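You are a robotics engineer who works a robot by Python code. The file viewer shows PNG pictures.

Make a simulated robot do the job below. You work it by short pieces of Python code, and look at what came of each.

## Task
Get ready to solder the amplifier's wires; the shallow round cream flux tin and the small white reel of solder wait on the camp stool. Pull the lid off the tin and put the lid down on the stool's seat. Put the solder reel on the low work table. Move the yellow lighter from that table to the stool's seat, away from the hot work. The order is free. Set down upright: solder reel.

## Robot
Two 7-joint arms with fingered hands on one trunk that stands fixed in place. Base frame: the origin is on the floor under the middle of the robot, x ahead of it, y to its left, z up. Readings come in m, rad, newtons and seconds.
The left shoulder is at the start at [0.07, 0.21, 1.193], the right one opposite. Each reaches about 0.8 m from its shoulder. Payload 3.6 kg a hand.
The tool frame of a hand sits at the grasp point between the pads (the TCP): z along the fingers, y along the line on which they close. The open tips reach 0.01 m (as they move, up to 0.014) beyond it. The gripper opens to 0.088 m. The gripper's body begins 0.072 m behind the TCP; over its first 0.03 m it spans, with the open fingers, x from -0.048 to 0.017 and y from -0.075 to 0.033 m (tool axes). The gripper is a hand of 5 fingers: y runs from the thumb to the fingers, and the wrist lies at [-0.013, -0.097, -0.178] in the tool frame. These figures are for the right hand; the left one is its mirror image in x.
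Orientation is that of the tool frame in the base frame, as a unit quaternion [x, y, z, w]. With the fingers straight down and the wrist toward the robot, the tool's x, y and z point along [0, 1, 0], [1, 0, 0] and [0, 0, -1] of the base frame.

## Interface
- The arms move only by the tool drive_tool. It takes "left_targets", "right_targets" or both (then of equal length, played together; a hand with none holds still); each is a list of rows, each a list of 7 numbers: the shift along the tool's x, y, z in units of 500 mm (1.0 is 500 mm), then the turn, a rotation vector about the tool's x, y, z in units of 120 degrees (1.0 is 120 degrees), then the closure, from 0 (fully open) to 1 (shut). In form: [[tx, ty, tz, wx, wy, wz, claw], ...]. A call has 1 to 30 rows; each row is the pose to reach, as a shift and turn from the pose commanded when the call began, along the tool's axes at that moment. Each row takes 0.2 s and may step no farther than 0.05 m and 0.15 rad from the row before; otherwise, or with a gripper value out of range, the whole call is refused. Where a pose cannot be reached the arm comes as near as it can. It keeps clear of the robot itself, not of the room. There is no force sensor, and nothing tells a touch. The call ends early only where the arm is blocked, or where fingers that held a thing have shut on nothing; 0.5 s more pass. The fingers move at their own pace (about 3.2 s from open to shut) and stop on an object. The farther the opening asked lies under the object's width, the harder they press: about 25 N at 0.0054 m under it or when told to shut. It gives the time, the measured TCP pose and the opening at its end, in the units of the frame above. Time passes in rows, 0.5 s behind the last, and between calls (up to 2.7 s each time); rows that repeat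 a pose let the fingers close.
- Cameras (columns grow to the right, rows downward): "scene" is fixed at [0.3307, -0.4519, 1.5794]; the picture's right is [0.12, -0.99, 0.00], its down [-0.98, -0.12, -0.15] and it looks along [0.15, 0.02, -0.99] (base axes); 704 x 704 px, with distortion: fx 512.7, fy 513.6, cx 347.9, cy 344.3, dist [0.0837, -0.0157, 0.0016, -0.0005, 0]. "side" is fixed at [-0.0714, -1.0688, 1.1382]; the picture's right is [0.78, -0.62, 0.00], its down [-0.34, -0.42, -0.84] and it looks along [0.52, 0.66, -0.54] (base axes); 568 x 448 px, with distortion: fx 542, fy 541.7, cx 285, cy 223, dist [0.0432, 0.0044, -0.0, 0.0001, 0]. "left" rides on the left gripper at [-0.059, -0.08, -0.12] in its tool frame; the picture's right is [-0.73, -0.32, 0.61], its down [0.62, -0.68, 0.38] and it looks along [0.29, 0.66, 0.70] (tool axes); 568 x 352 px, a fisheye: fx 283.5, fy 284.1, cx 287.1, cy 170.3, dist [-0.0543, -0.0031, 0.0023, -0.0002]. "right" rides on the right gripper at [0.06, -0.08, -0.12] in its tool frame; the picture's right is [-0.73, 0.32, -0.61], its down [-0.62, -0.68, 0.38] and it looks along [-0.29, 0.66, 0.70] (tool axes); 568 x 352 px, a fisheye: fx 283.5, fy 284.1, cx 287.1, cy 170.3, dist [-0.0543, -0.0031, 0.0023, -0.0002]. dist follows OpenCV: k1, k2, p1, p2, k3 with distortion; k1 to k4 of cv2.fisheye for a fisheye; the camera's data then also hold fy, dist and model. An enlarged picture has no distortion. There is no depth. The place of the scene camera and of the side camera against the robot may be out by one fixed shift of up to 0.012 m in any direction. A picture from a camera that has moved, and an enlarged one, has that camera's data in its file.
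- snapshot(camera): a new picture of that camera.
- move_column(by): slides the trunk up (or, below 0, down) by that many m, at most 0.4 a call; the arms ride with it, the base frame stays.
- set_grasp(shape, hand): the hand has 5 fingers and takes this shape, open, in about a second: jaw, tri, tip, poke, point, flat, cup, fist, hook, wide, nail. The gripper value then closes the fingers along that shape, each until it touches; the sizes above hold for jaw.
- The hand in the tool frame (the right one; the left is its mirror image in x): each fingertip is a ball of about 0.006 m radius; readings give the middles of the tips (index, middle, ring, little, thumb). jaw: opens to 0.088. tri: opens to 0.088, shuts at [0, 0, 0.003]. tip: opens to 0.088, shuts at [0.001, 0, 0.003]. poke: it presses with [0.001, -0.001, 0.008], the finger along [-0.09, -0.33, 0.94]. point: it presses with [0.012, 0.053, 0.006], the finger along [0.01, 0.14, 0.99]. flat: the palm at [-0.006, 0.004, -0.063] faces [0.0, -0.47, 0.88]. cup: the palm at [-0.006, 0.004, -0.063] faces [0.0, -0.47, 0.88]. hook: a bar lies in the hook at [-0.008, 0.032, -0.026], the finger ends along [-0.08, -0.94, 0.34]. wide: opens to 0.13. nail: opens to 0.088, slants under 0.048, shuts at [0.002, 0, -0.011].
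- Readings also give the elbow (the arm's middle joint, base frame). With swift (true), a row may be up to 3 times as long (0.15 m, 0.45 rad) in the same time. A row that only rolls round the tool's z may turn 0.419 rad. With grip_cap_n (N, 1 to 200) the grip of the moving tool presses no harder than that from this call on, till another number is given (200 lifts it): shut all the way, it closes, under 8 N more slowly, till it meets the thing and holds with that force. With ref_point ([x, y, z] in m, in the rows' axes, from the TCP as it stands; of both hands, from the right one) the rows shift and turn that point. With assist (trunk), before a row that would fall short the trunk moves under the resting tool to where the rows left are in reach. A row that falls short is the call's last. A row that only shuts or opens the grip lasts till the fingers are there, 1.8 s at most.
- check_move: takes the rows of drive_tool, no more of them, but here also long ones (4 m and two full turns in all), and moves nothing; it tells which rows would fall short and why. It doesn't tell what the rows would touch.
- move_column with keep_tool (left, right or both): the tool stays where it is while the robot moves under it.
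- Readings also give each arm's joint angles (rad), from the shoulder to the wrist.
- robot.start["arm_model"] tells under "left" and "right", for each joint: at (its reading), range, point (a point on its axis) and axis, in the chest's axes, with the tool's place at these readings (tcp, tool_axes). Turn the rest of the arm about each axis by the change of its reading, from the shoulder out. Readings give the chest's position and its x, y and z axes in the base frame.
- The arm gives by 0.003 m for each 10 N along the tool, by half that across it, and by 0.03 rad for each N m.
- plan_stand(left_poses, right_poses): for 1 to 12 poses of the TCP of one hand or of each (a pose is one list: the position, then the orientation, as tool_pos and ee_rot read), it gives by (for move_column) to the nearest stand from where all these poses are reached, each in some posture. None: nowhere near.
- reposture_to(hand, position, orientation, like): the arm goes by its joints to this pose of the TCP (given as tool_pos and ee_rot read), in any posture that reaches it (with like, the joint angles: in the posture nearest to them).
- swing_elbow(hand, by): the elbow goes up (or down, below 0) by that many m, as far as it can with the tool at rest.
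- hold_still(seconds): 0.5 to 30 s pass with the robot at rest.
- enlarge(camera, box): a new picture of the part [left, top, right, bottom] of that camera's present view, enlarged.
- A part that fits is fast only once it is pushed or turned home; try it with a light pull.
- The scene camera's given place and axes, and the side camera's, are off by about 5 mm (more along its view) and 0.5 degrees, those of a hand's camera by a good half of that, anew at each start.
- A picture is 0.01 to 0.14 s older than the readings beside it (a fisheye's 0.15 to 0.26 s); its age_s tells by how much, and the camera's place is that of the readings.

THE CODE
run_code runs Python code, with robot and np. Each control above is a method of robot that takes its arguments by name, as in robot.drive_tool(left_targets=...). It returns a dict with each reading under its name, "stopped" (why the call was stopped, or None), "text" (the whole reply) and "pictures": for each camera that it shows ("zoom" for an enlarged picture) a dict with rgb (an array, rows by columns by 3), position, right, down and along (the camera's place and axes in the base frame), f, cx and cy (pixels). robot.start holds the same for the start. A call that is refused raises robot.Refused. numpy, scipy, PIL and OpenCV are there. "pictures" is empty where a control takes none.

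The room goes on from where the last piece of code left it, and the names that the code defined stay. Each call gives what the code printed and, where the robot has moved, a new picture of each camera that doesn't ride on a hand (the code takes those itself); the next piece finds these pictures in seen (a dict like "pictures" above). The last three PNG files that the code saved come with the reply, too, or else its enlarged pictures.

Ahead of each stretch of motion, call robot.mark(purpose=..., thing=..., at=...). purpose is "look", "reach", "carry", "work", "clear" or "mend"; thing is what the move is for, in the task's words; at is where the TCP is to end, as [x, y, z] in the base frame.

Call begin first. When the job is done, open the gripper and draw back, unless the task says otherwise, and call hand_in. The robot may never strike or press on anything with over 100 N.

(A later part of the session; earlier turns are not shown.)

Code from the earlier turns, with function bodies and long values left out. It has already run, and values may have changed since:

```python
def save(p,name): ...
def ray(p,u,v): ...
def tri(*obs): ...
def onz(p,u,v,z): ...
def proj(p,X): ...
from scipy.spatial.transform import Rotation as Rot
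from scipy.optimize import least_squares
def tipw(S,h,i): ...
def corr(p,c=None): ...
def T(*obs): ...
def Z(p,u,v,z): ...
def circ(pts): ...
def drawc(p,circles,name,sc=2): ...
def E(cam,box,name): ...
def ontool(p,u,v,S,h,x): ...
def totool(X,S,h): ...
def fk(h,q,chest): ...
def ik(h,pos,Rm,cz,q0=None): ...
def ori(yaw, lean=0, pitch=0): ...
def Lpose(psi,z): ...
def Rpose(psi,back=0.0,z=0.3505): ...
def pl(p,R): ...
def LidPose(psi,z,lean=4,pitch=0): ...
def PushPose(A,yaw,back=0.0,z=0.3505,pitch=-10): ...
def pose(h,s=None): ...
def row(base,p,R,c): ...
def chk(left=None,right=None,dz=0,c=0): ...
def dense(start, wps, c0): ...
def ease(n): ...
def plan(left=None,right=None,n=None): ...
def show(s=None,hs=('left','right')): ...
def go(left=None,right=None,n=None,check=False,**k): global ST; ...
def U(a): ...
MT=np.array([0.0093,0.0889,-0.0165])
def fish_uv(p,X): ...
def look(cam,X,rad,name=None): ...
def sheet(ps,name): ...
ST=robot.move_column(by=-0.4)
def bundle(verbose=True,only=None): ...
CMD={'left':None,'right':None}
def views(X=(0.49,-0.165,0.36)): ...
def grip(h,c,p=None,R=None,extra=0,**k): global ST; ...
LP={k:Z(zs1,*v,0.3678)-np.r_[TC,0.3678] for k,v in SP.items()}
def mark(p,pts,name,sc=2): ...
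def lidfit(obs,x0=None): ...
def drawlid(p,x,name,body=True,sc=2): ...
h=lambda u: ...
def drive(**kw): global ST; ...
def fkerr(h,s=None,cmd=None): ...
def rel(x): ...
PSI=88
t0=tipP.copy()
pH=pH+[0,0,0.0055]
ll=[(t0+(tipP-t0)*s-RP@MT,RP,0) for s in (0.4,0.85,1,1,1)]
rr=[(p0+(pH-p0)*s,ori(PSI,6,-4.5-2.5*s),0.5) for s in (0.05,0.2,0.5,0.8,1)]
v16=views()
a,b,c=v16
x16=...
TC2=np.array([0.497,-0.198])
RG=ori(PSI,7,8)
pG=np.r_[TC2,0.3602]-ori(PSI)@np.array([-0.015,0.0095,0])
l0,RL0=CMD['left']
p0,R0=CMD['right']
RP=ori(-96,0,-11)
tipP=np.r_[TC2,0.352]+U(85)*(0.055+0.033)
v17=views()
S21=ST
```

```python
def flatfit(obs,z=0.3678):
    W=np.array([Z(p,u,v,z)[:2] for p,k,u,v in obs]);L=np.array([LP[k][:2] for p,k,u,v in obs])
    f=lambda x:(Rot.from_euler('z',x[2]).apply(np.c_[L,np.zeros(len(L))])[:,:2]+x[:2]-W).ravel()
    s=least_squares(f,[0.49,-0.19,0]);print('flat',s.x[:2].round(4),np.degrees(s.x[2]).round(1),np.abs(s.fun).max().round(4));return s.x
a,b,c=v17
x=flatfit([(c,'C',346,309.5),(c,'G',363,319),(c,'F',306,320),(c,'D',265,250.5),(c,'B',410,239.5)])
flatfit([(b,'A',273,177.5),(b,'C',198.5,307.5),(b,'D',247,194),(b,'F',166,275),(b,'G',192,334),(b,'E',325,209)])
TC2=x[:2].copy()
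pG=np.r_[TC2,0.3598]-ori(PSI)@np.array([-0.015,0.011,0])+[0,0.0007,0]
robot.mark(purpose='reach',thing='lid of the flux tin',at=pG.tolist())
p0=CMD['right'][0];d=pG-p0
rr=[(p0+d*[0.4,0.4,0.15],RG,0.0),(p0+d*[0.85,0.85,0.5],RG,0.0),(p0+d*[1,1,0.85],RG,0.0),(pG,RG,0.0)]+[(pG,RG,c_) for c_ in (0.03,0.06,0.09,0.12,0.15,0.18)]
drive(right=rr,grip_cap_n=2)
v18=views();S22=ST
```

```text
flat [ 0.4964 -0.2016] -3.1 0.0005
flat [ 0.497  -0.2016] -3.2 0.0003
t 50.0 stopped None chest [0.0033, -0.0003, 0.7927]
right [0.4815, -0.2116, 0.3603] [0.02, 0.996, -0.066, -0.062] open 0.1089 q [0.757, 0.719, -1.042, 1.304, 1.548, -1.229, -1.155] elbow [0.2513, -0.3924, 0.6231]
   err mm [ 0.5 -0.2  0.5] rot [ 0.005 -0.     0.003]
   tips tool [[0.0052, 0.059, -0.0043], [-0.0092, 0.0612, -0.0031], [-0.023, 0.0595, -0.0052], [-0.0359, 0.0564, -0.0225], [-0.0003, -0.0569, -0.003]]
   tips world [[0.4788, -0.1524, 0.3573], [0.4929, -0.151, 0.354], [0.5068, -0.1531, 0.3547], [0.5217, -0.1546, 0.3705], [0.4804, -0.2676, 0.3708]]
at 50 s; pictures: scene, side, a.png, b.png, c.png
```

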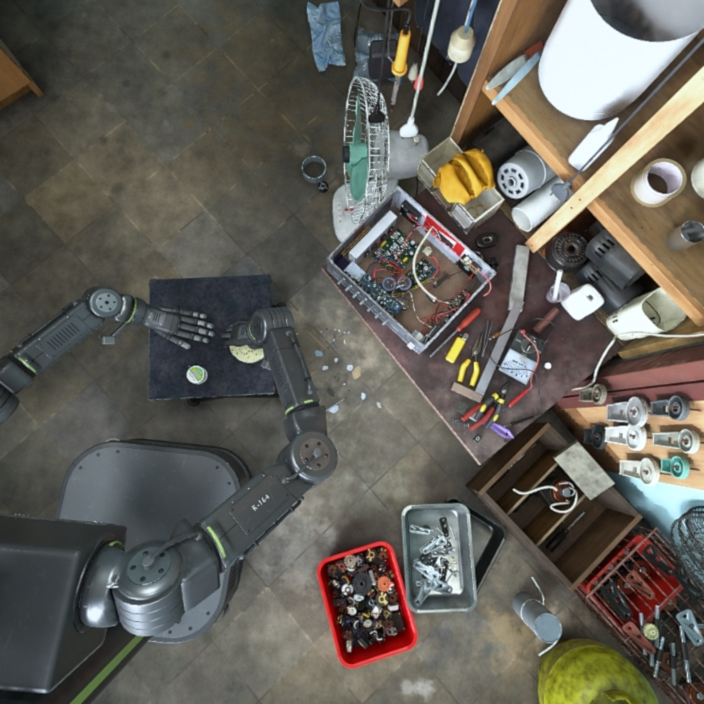

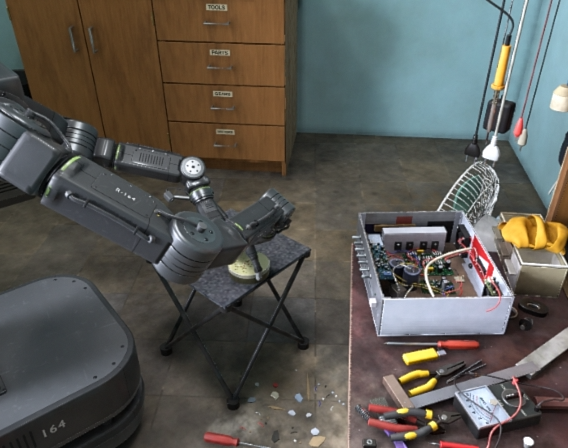

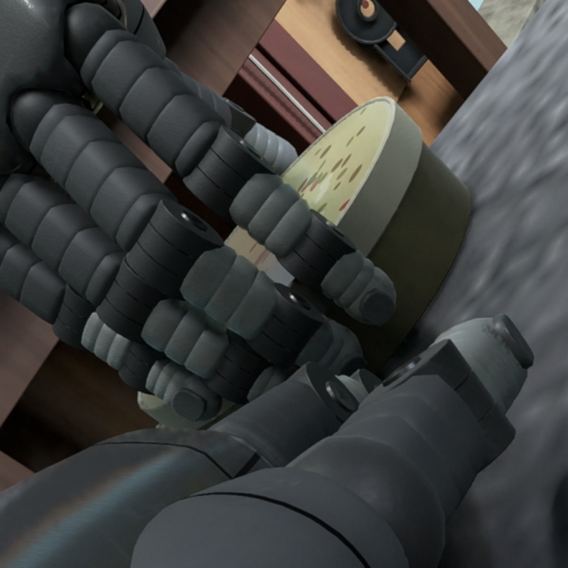

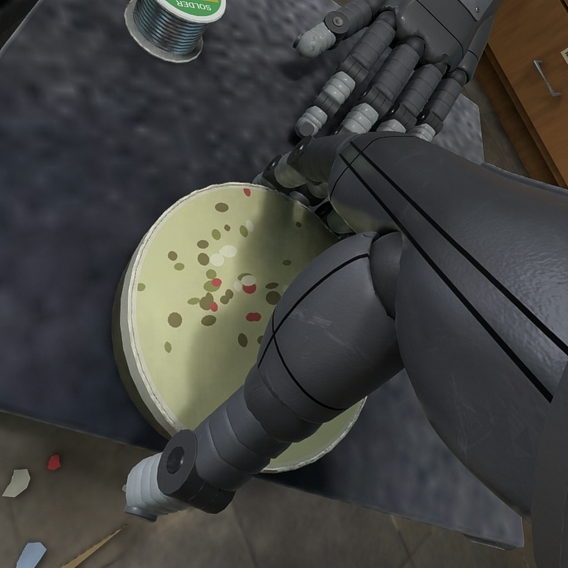

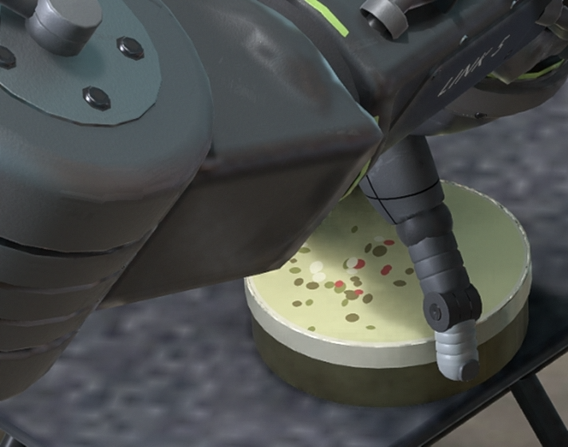

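```python
a,b,c=v18
x=flatfit([(c,'C',352,317.5),(c,'G',370.5,327.5),(c,'F',311.5,329),(c,'D',270,259.5)])
drive(right=[(pG,RG,0.24)])
v19=views();S23=ST
```

```text
flat [ 0.4951 -0.2066] -2.6 0.0005
t 51.1 stopped None chest [0.0033, -0.0002, 0.7927]
right [0.4815, -0.2115, 0.3604] [0.02, 0.996, -0.066, -0.062] open 0.1042 q [0.757, 0.719, -1.042, 1.304, 1.548, -1.229, -1.155] elbow [0.2513, -0.3924, 0.6231]
   err mm [ 0.5 -0.1  0.6] rot [ 0.005 -0.     0.003]
   tips tool [[0.0049, 0.0569, -0.0031], [-0.0089, 0.0573, -0.0005], [-0.0221, 0.0567, -0.0028], [-0.0358, 0.0534, -0.0198], [0.0001, -0.0546, -0.0021]]
   tips world [[0.4788, -0.1545, 0.3564], [0.4922, -0.1551, 0.3521], [0.5056, -0.156, 0.3529], [0.5212, -0.1578, 0.3684], [0.4799, -0.2653, 0.3698]]
at 51 s; pictures: scene, side, a.png, b.png, c.png
```

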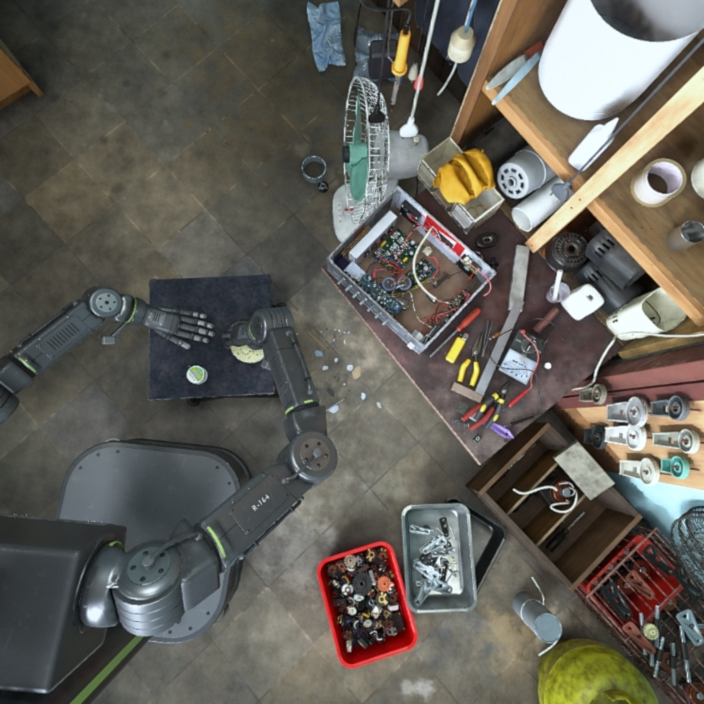

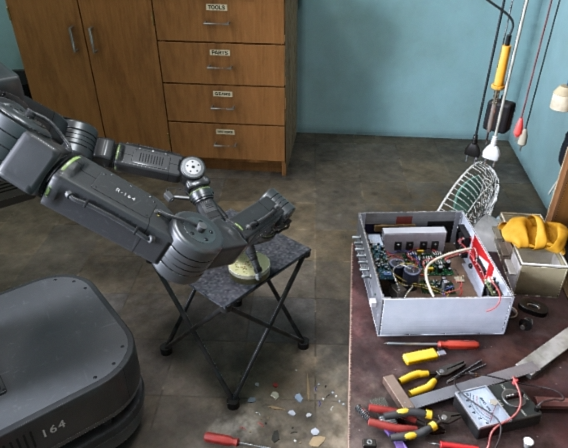

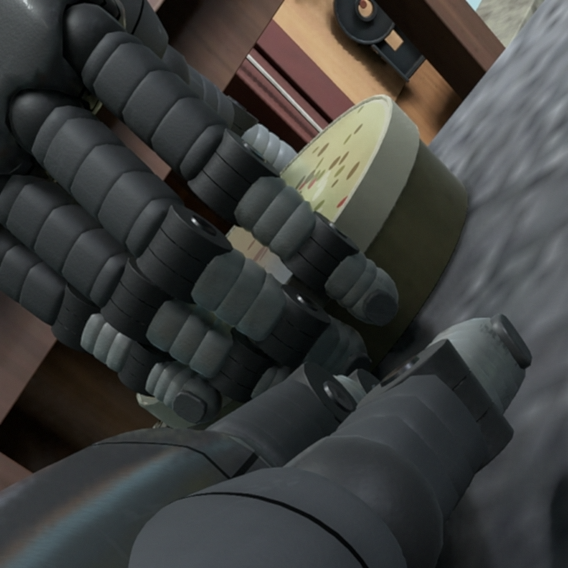

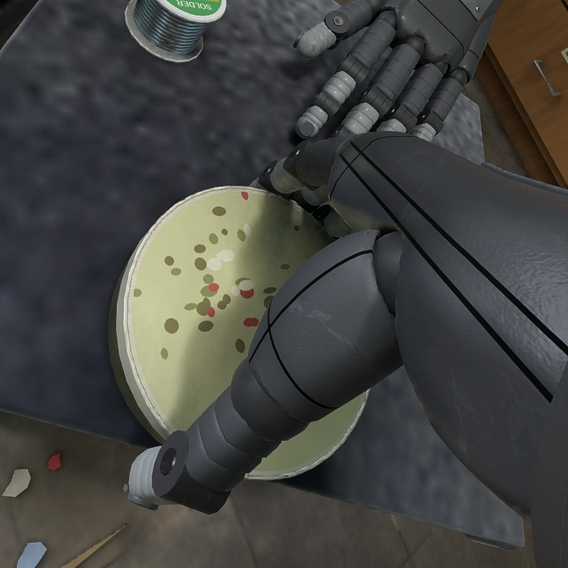

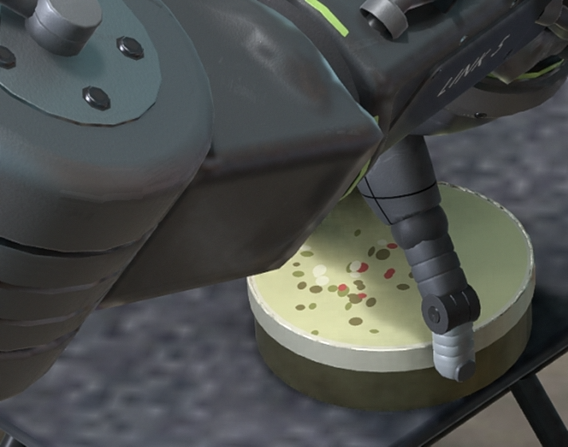

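```python
a,b,c=v19
x=flatfit([(c,'C',355.5,321.5),(c,'G',374,331.5),(c,'F',314.5,332.5),(c,'D',273,263)]);TC2=x[:2].copy()
RG=ori(PSI,8,15.5);pG=np.r_[TC2,0.3552]-ori(PSI)@np.array([-0.015,0.0136,0])
for t in S21['right_fingertips']: print((pG+RG@t).round(4))
robot.mark(purpose='reach',thing='lid of the flux tin',at=pG.tolist())
p0,R0=CMD['right']
go(right=[(p0+[0,0.001,0],ori(PSI,7,9),0.0,2),(pG,RG,0.0,4)],n=7)
drive(right=[(pG,RG,0.15)])
v20=views();S24=ST
```

```text
flat [ 0.4948 -0.209 ] -2.7 0.0004
[ 0.4784 -0.1506  0.3465]
[ 0.4929 -0.1513  0.345 ]
[ 0.5061 -0.1521  0.3466]
[ 0.5232 -0.1539  0.3624]
[ 0.4782 -0.2876  0.3861]
t 53.1 stopped None chest [0.0029, -0.0001, 0.7926]
right [0.4804, -0.2208, 0.3558] [0.024, 0.989, -0.128, -0.07] open 0.1299 q [0.85, 0.724, -1.19, 1.309, 1.506, -1.22, -1.061] elbow [0.2654, -0.3968, 0.6333]
   err mm [1.  1.3 0.6] rot [ 0.011 -0.003  0.005]
   tips tool [[0.0043, 0.0702, -0.0124], [-0.0085, 0.0745, -0.0127], [-0.0234, 0.0701, -0.0139], [-0.0379, 0.0644, -0.0307], [0.0002, -0.0716, -0.0129]]
   tips world [[0.48, -0.1496, 0.3502], [0.4928, -0.1462, 0.3477], [0.5076, -0.1511, 0.348], [0.5242, -0.1534, 0.3637], [0.48, -0.2867, 0.3865]]
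t 58.3 stopped None chest [0.0017, -0.0005, 0.7915]
right [0.4818, -0.2198, 0.3584] [0.024, 0.99, -0.12, -0.068] open 0.116 q [0.846, 0.728, -1.185, 1.314, 1.515, -1.216, -1.068] elbow [0.2643, -0.3921, 0.6366]
   err mm [2.4 2.3 3.2] rot [ 0.027 -0.007  0.004]
   tips tool [[0.005, 0.0622, -0.0064], [-0.0089, 0.0678, -0.008], [-0.0236, 0.0643, -0.008], [-0.0362, 0.0568, -0.0229], [-0.0004, -0.06, -0.006]]
   tips world [[0.4797, -0.1576, 0.3502], [0.4938, -0.1527, 0.3486], [0.5083, -0.1571, 0.3476], [0.5226, -0.1616, 0.3621], [0.4812, -0.2766, 0.3786]]
at 58 s; pictures: scene, side, a.png, b.png, c.png
```

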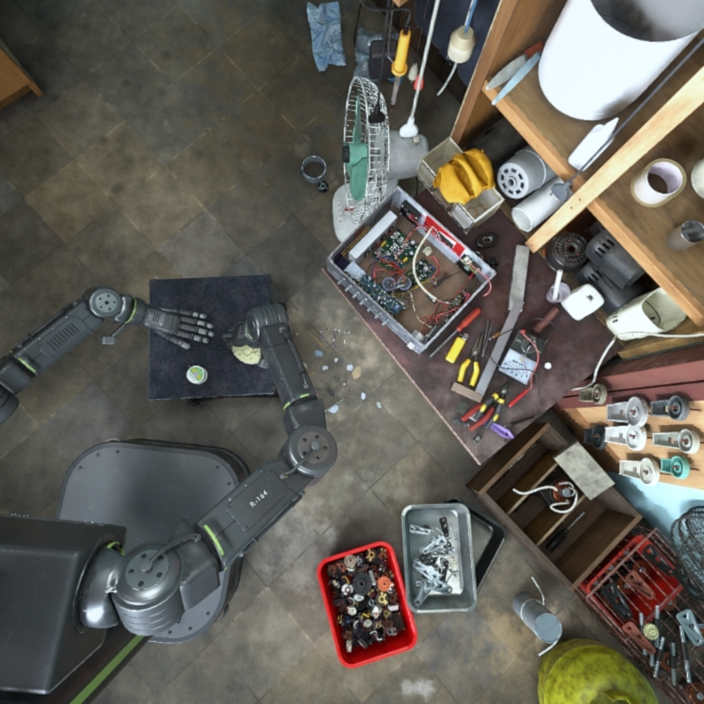

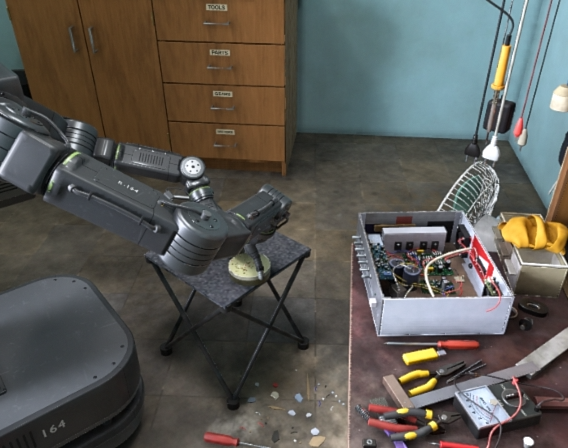

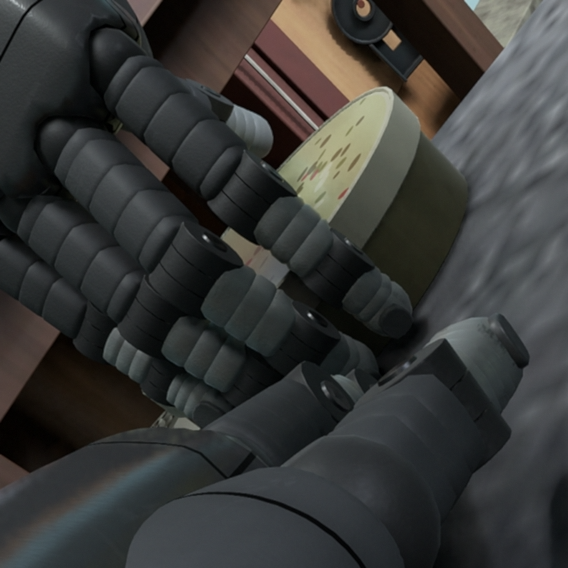

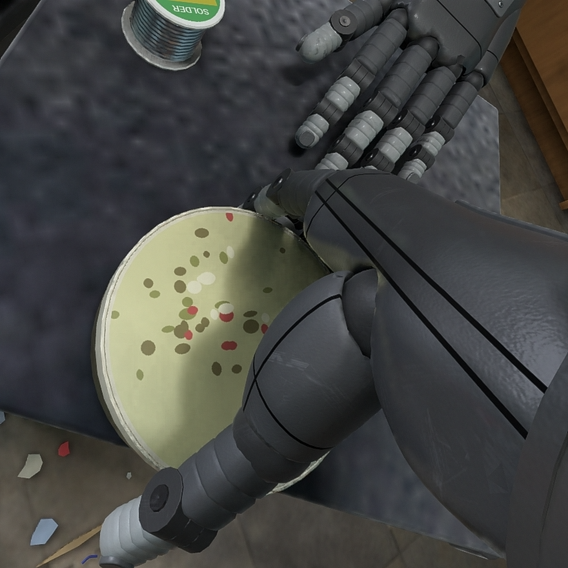

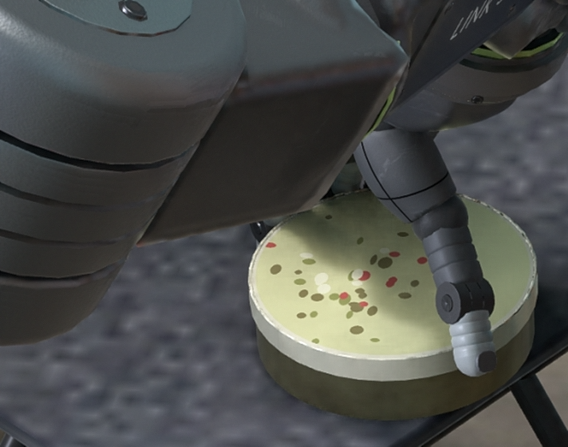

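```python
a,b,c=v20
x=flatfit([(c,'C',358,329.5),(c,'G',375,339.5),(c,'F',316,340),(c,'D',275.5,270),(c,'A',271,245),(c,'B',422,260)]);TC2=x[:2].copy()
RG=ori(PSI,7,0);pG=np.r_[TC2,0.3582]-ori(PSI)@np.array([-0.014,-0.001,0])
robot.mark(purpose='mend',thing='lid of the flux tin',at=pG.tolist())
go(right=[(pG,RG,0.10)],n=5,grip_cap_n=18)
drive(right=[(pG,RG,0.48)]*4)
v21=views();S25=ST
```

```text
flat [ 0.4931 -0.2134] -3.5 0.0005
t 59.7 stopped None chest [0.0021, -0.0009, 0.7929]
right [0.4798, -0.2119, 0.357] [0.017, 0.998, 0.002, -0.061] open 0.1173 q [0.75, 0.742, -1.059, 1.244, 1.733, -1.183, -1.309] elbow [0.2472, -0.3994, 0.6244]
   err mm [ 0.6  0.1 -1.2] rot [ 0.002 -0.     0.001]
   tips tool [[0.0051, 0.0637, -0.0069], [-0.009, 0.0644, -0.0063], [-0.0229, 0.0643, -0.0083], [-0.0369, 0.0585, -0.0252], [0.0004, -0.0633, -0.007]]
   tips world [[0.4778, -0.1481, 0.3646], [0.4917, -0.1479, 0.3623], [0.5057, -0.1485, 0.3626], [0.5215, -0.1548, 0.3776], [0.4781, -0.2752, 0.3639]]
t 61.9 stopped None chest [0.0029, -0.0008, 0.7925]
right [0.4807, -0.2114, 0.3614] [0.016, 0.998, -0.001, -0.063] open 0.088 q [0.756, 0.744, -1.059, 1.25, 1.731, -1.187, -1.299] elbow [0.2469, -0.4009, 0.6266]
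   err mm [1.5 0.6 3.2] rot [-0.004  0.004  0.003]
   tips tool [[0.0047, 0.0504, 0.0028], [-0.0093, 0.0489, 0.0029], [-0.024, 0.0484, -0.0005], [-0.0351, 0.0457, -0.015], [0.0013, -0.055, 0.0]]
   tips world [[0.4773, -0.1609, 0.359], [0.4911, -0.1628, 0.3572], [0.5061, -0.1638, 0.3587], [0.5188, -0.1668, 0.3717], [0.4777, -0.2663, 0.3618]]
at 62 s; pictures: scene, side, a.png, b.png, c.png
```

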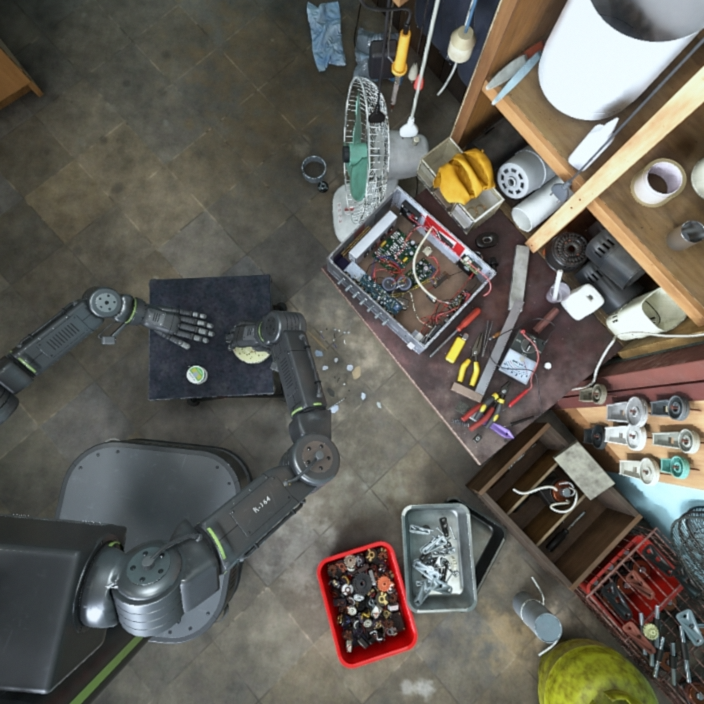

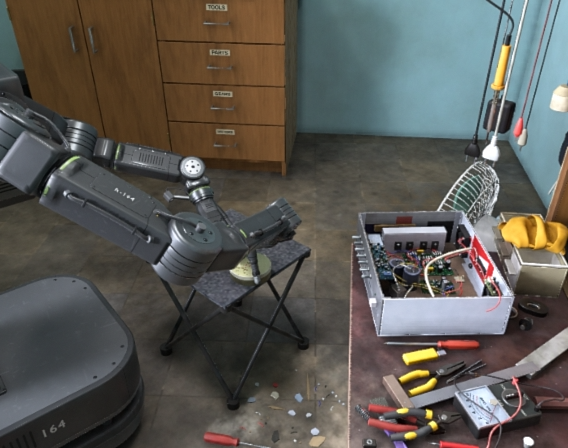

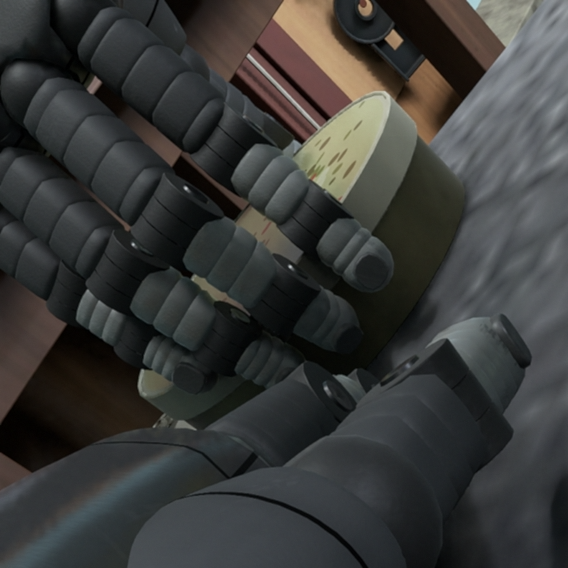

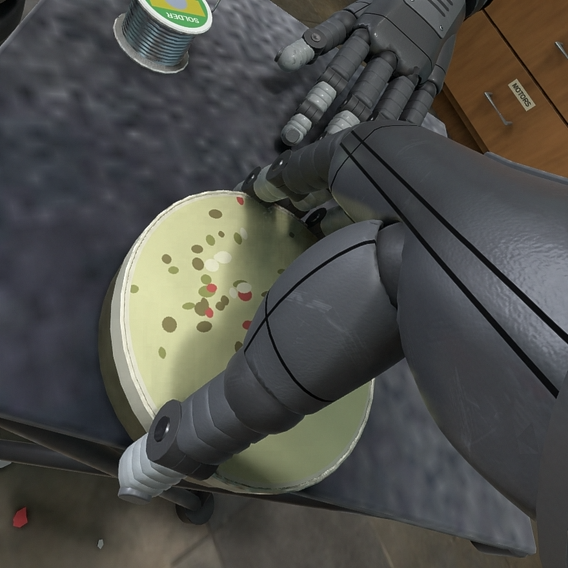

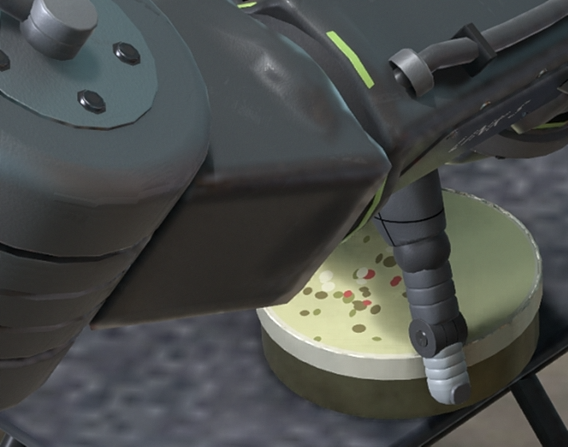

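```python
pH=pG+[0,0.033,0.0028]
tipP=np.array([0.4985,-0.122,0.3490])
robot.mark(purpose='mend',thing='flux tin',at=pH.tolist())
go(left=[(tipP-RP@MT,RP,0)],right=[(pG+[0,0.002,0.0024],RG,0.48,1.5),(pH,RG,0.48,4)],n=7)
v22=views();S26=ST
```

```text
t 63.8 stopped None chest [0.0028, -0.001, 0.7926]
left [0.4993, -0.0378, 0.3151] [0.994, -0.052, -0.004, 0.098] open 0.0806 q [0.733, 0.14, -1.012, 0.853, 1.59, -1.011, -1.468] elbow [0.2884, 0.2301, 0.5739]
   err mm [ 1.3 -0.4 -0.7] rot [-0.005 -0.002  0.   ]
   tips tool [[-0.0097, 0.0799, -0.0215], [0.009, 0.089, -0.0164], [0.0267, 0.0819, -0.02], [0.0453, 0.0658, -0.0315], [-0.0336, 0.0475, -0.039]]
   tips world [[0.4818, -0.1105, 0.3518], [0.4994, -0.1224, 0.3486], [0.5178, -0.1166, 0.3508], [0.5382, -0.1006, 0.3589], [0.4617, -0.0731, 0.3625]]
right [0.4797, -0.1815, 0.3627] [0.016, 0.998, 0.001, -0.062] open 0.0875 q [0.761, 0.702, -1.07, 1.286, 1.691, -1.164, -1.223] elbow [0.2546, -0.3901, 0.6241]
   err mm [ 0.5 -2.5  1.7] rot [0.    0.002 0.003]
   tips tool [[0.0054, 0.0484, 0.0016], [-0.009, 0.0485, 0.0045], [-0.0226, 0.0492, 0.0003], [-0.0362, 0.0496, -0.0164], [0.001, -0.0538, -0.0007]]
   tips world [[0.4757, -0.1329, 0.3618], [0.4896, -0.1333, 0.3571], [0.5037, -0.133, 0.3596], [0.5192, -0.1331, 0.3745], [0.4771, -0.2352, 0.3635]]
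at 64 s; pictures: scene, side, a.png, b.png, c.png
```

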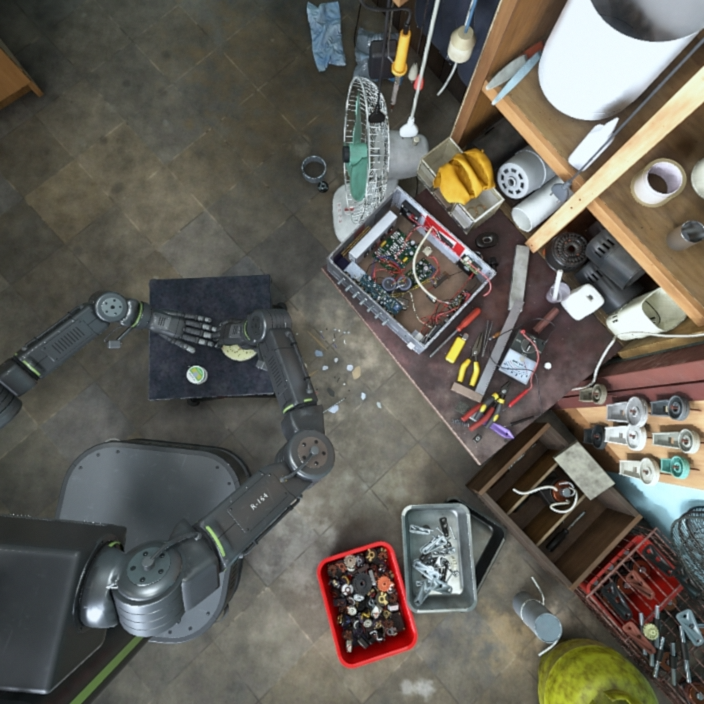

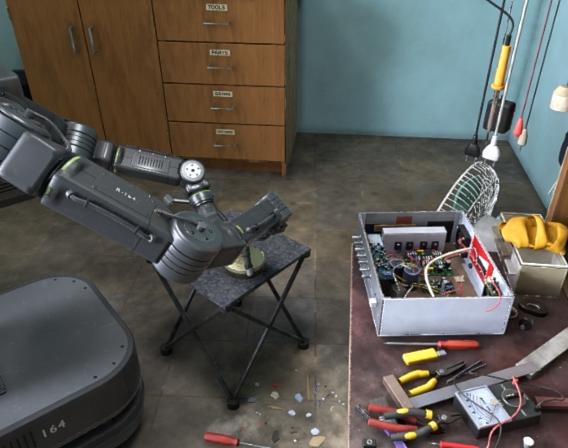

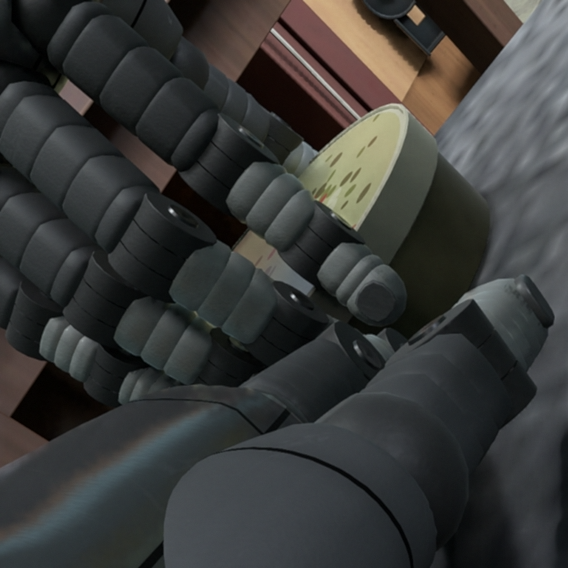

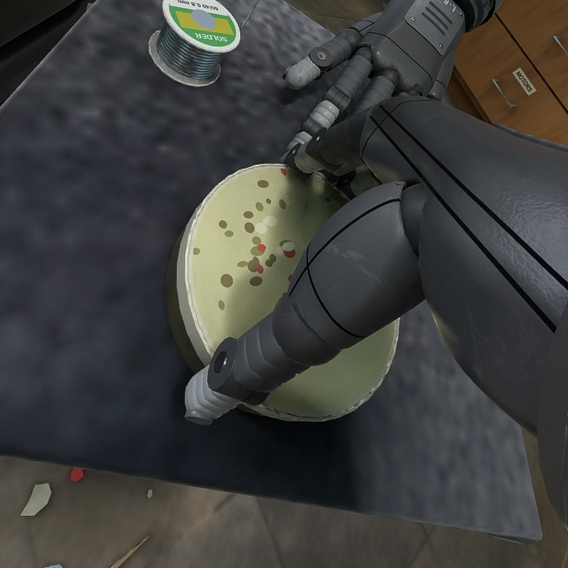

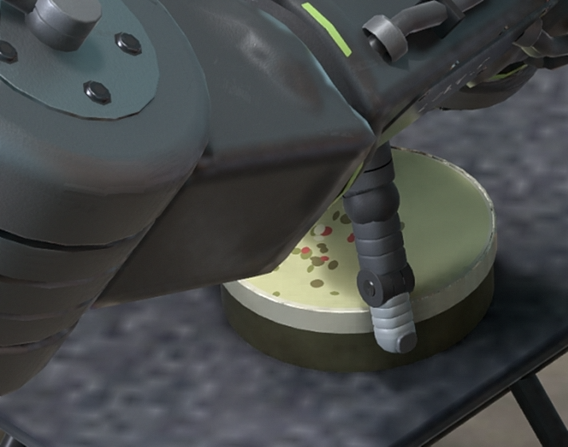

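```python
tipP=tipP+U(260)*0.019+[-0.001,0,0]
robot.mark(purpose='work',thing='flux tin (hold its body)',at=(tipP-RP@MT).tolist())
go(left=[(tipP-RP@MT,RP,0)],right=[(pH,RG,0.48)],n=5,grip_cap_n=200)
v23=views();S27=ST
```

```text
t 65.4 stopped None chest [0.0012, 0.0006, 0.7923]
left [0.4955, -0.054, 0.316] [0.993, -0.049, 0.0, 0.11] open 0.0806 q [0.724, 0.113, -1.004, 0.845, 1.59, -0.991, -1.468] elbow [0.2852, 0.2194, 0.5729]
   err mm [1.8 2.1 0.2] rot [-0.029 -0.008  0.007]
   tips tool [[-0.0097, 0.0799, -0.0215], [0.0096, 0.0845, -0.0123], [0.0267, 0.0819, -0.02], [0.0453, 0.0658, -0.0315], [-0.0336, 0.0475, -0.039]]
   tips world [[0.4783, -0.1259, 0.3543], [0.497, -0.1343, 0.3466], [0.5143, -0.1318, 0.3537], [0.5345, -0.1154, 0.3616], [0.4579, -0.0883, 0.3641]]
right [0.4807, -0.1822, 0.363] [0.019, 0.998, 0.001, -0.062] open 0.085 q [0.759, 0.707, -1.068, 1.29, 1.689, -1.162, -1.218] elbow [0.2527, -0.3915, 0.6219]
   err mm [ 1.5 -3.2  2. ] rot [-0.     0.002 -0.003]
   tips tool [[0.0048, 0.0463, 0.0031], [-0.0083, 0.0462, 0.0037], [-0.0238, 0.0457, 0.0015], [-0.0367, 0.0496, -0.0168], [0.0016, -0.0553, -0.0009]]
   tips world [[0.4773, -0.1357, 0.3605], [0.4902, -0.1363, 0.3583], [0.5059, -0.1374, 0.3585], [0.5211, -0.1341, 0.3751], [0.4771, -0.2374, 0.3641]]
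at 65 s; pictures: scene, side, a.png, b.png, c.png
```

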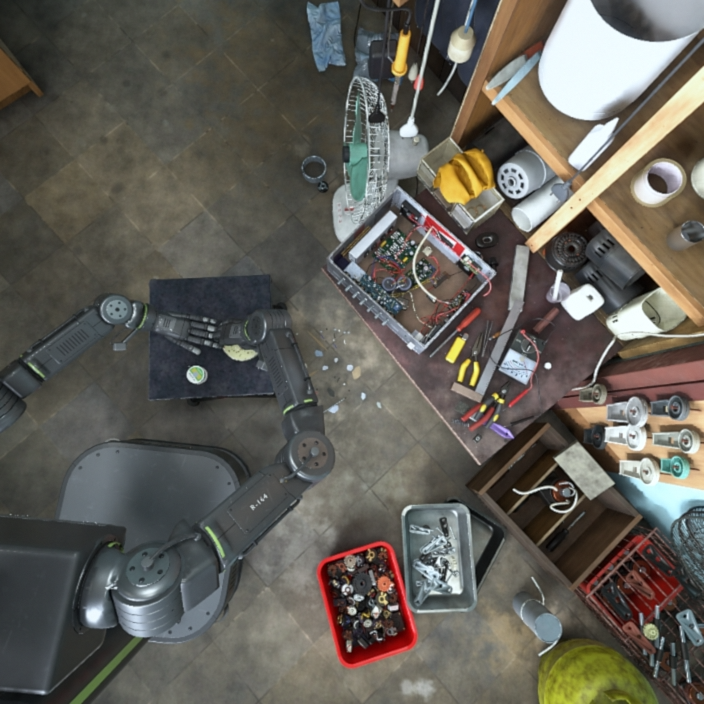

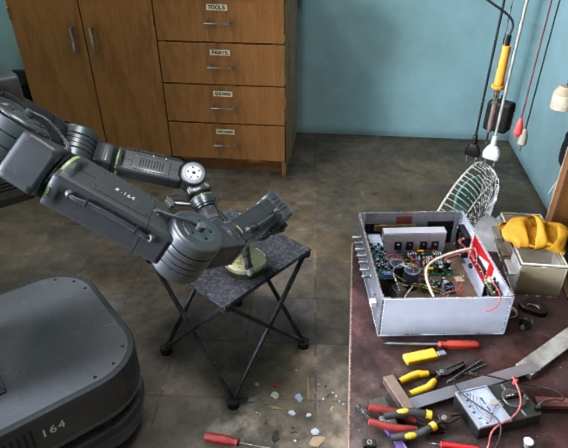

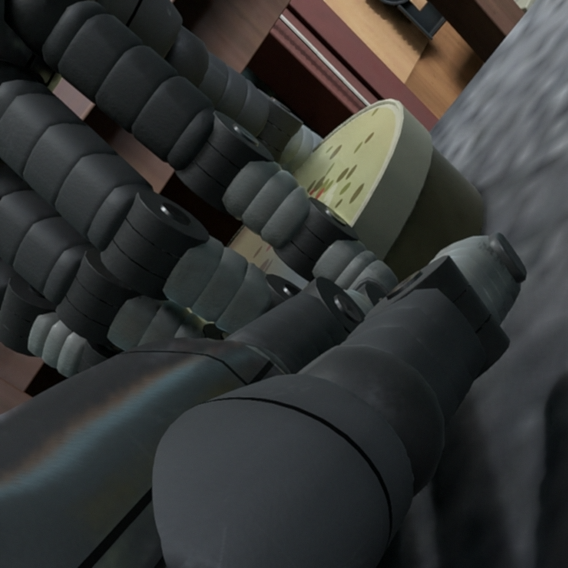

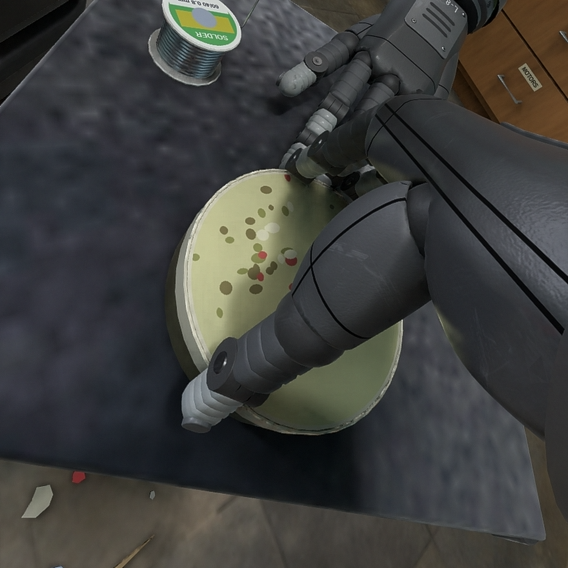

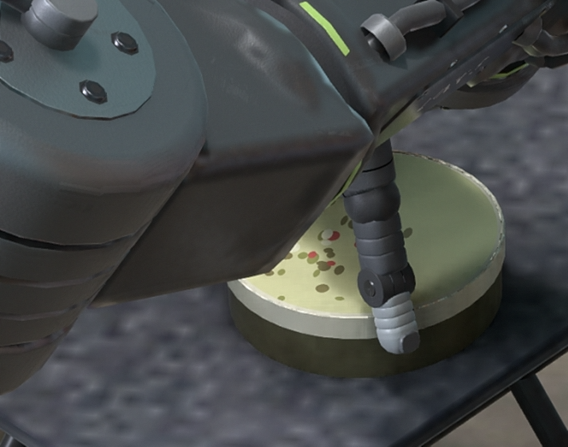

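```python
pH0=pH.copy();tip0=tipP.copy()
pH=pH0+[0,0,0.0055];RH=ori(PSI,7,-2.5);tipP=tip0+[0,0,-0.007]
robot.mark(purpose='work',thing='lid of the flux tin',at=pH.tolist())
go(left=[(tipP-RP@MT,RP,0)],right=[(pH,RH,0.48)],n=4)
v24=views();S28=ST
```

```text
t 66.9 stopped None chest [0.0021, -0.0007, 0.7937]
left [0.4981, -0.0523, 0.3084] [0.993, -0.047, -0.002, 0.111] open 0.0806 q [0.724, 0.096, -0.997, 0.799, 1.597, -0.99, -1.499] elbow [0.2868, 0.2169, 0.5726]
   err mm [ 4.4  3.8 -0.4] rot [-0.031 -0.003  0.011]
   tips tool [[-0.0097, 0.0799, -0.0215], [0.0094, 0.091, -0.0176], [0.0267, 0.0817, -0.0208], [0.0453, 0.0658, -0.0315], [-0.0336, 0.0475, -0.039]]
   tips world [[0.4813, -0.1242, 0.3469], [0.4993, -0.1377, 0.3457], [0.5174, -0.1296, 0.3469], [0.5375, -0.1135, 0.3539], [0.4608, -0.0867, 0.3567]]
right [0.4789, -0.1852, 0.3668] [0.017, 0.998, 0.019, -0.061] open 0.085 q [0.744, 0.721, -1.045, 1.292, 1.724, -1.168, -1.253] elbow [0.2479, -0.3917, 0.622]
   err mm [-0.3 -6.2  0.3] rot [-0.008  0.001 -0.001]
   tips tool [[0.0043, 0.0411, 0.0054], [-0.0094, 0.0439, 0.0037], [-0.0216, 0.0458, 0.0012], [-0.0369, 0.0489, -0.0168], [0.0016, -0.0553, -0.0009]]
   tips world [[0.4755, -0.1438, 0.3634], [0.4894, -0.1415, 0.3636], [0.5018, -0.1401, 0.3646], [0.5193, -0.1382, 0.3807], [0.4754, -0.2404, 0.3659]]
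at 67 s; pictures: scene, side, a.png, b.png, c.png
```

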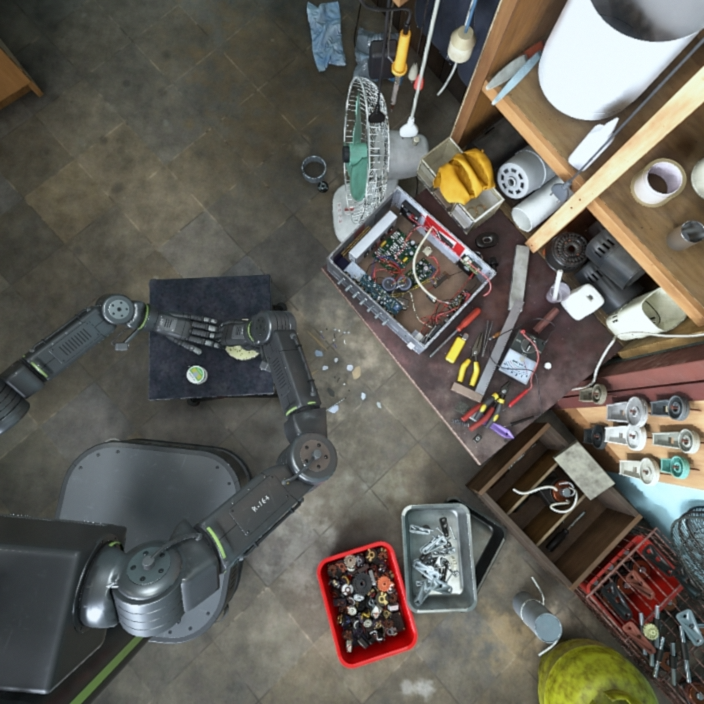

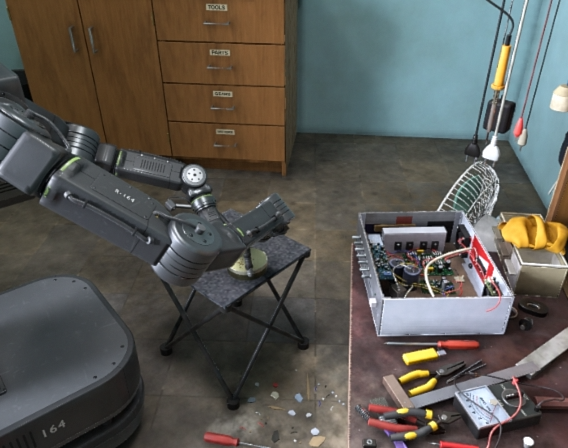

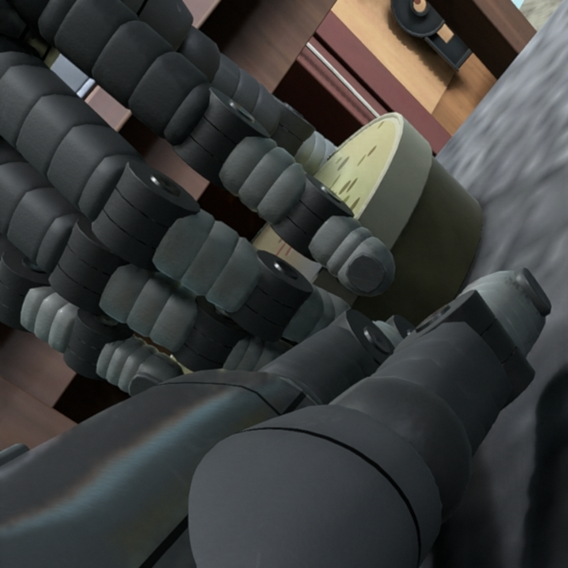

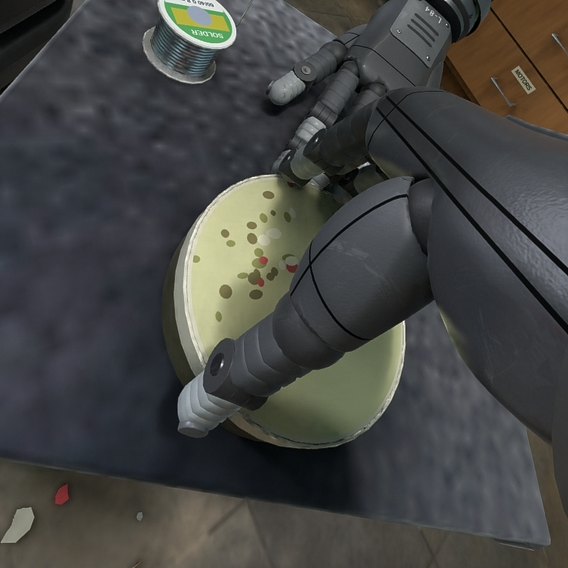

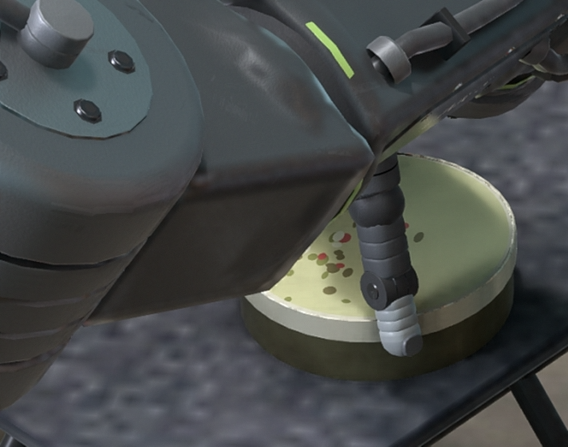

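```python
a,b,c=v24
x24=lidfit([(b,'C',225.5,291.5),(b,'D',268,195),(b,'F',196,259.5),(b,'G',219,316.5),(c,'C',327.5,286.5),(c,'G',341,297.5),(c,'F',285,293)])
rel(x24)
flatfit([(c,'C',327.5,286.5),(c,'G',341,297.5),(c,'F',285,293)]);flatfit([(b,'C',225.5,291.5),(b,'D',268,195),(b,'F',196,259.5),(b,'G',219,316.5)])
tp={h_[0]+str(i):tipw(ST,h_,i) for h_ in('left','right') for i in range(5)}
e=look('right',[0.488,-0.14,0.362],0.03);mark(e,tp,'a.png')
f=look('left',[0.484,-0.145,0.364],0.03);mark(f,tp,'b.png')
g=look('right',[0.475,-0.238,0.368],0.03);mark(g,tp,'c.png')
```

```text
lid [ 0.4988 -0.1945  0.3695] [-1.8  1.6 -9.7] res mm 1.43
left 0 rad 0.0728 ang 113.0 z -0.0211
left 1 rad 0.0575 ang 99.0 z -0.0221
left 2 rad 0.0683 ang 83.0 z -0.0202
left 4 rad 0.1145 ang 119.0 z -0.0108
right 0 rad 0.0559 ang 124.0 z -0.0053
right 1 rad 0.0539 ang 110.0 z -0.0047
right 2 rad 0.0546 ang 96.0 z -0.0032
right 4 rad 0.0514 ang -107.0 z -0.0057
0 [ 0.5456 -0.2034  0.3423]
90 [ 0.5062 -0.1476  0.3419]
180 [ 0.4504 -0.187   0.3447]
270 [ 0.4899 -0.2428  0.3452]
flat [ 0.5016 -0.1928] -13.8 0.0003
flat [ 0.4998 -0.1926] -8.7 0.0002
at 67 s; pictures: a.png, b.png, c.png
```

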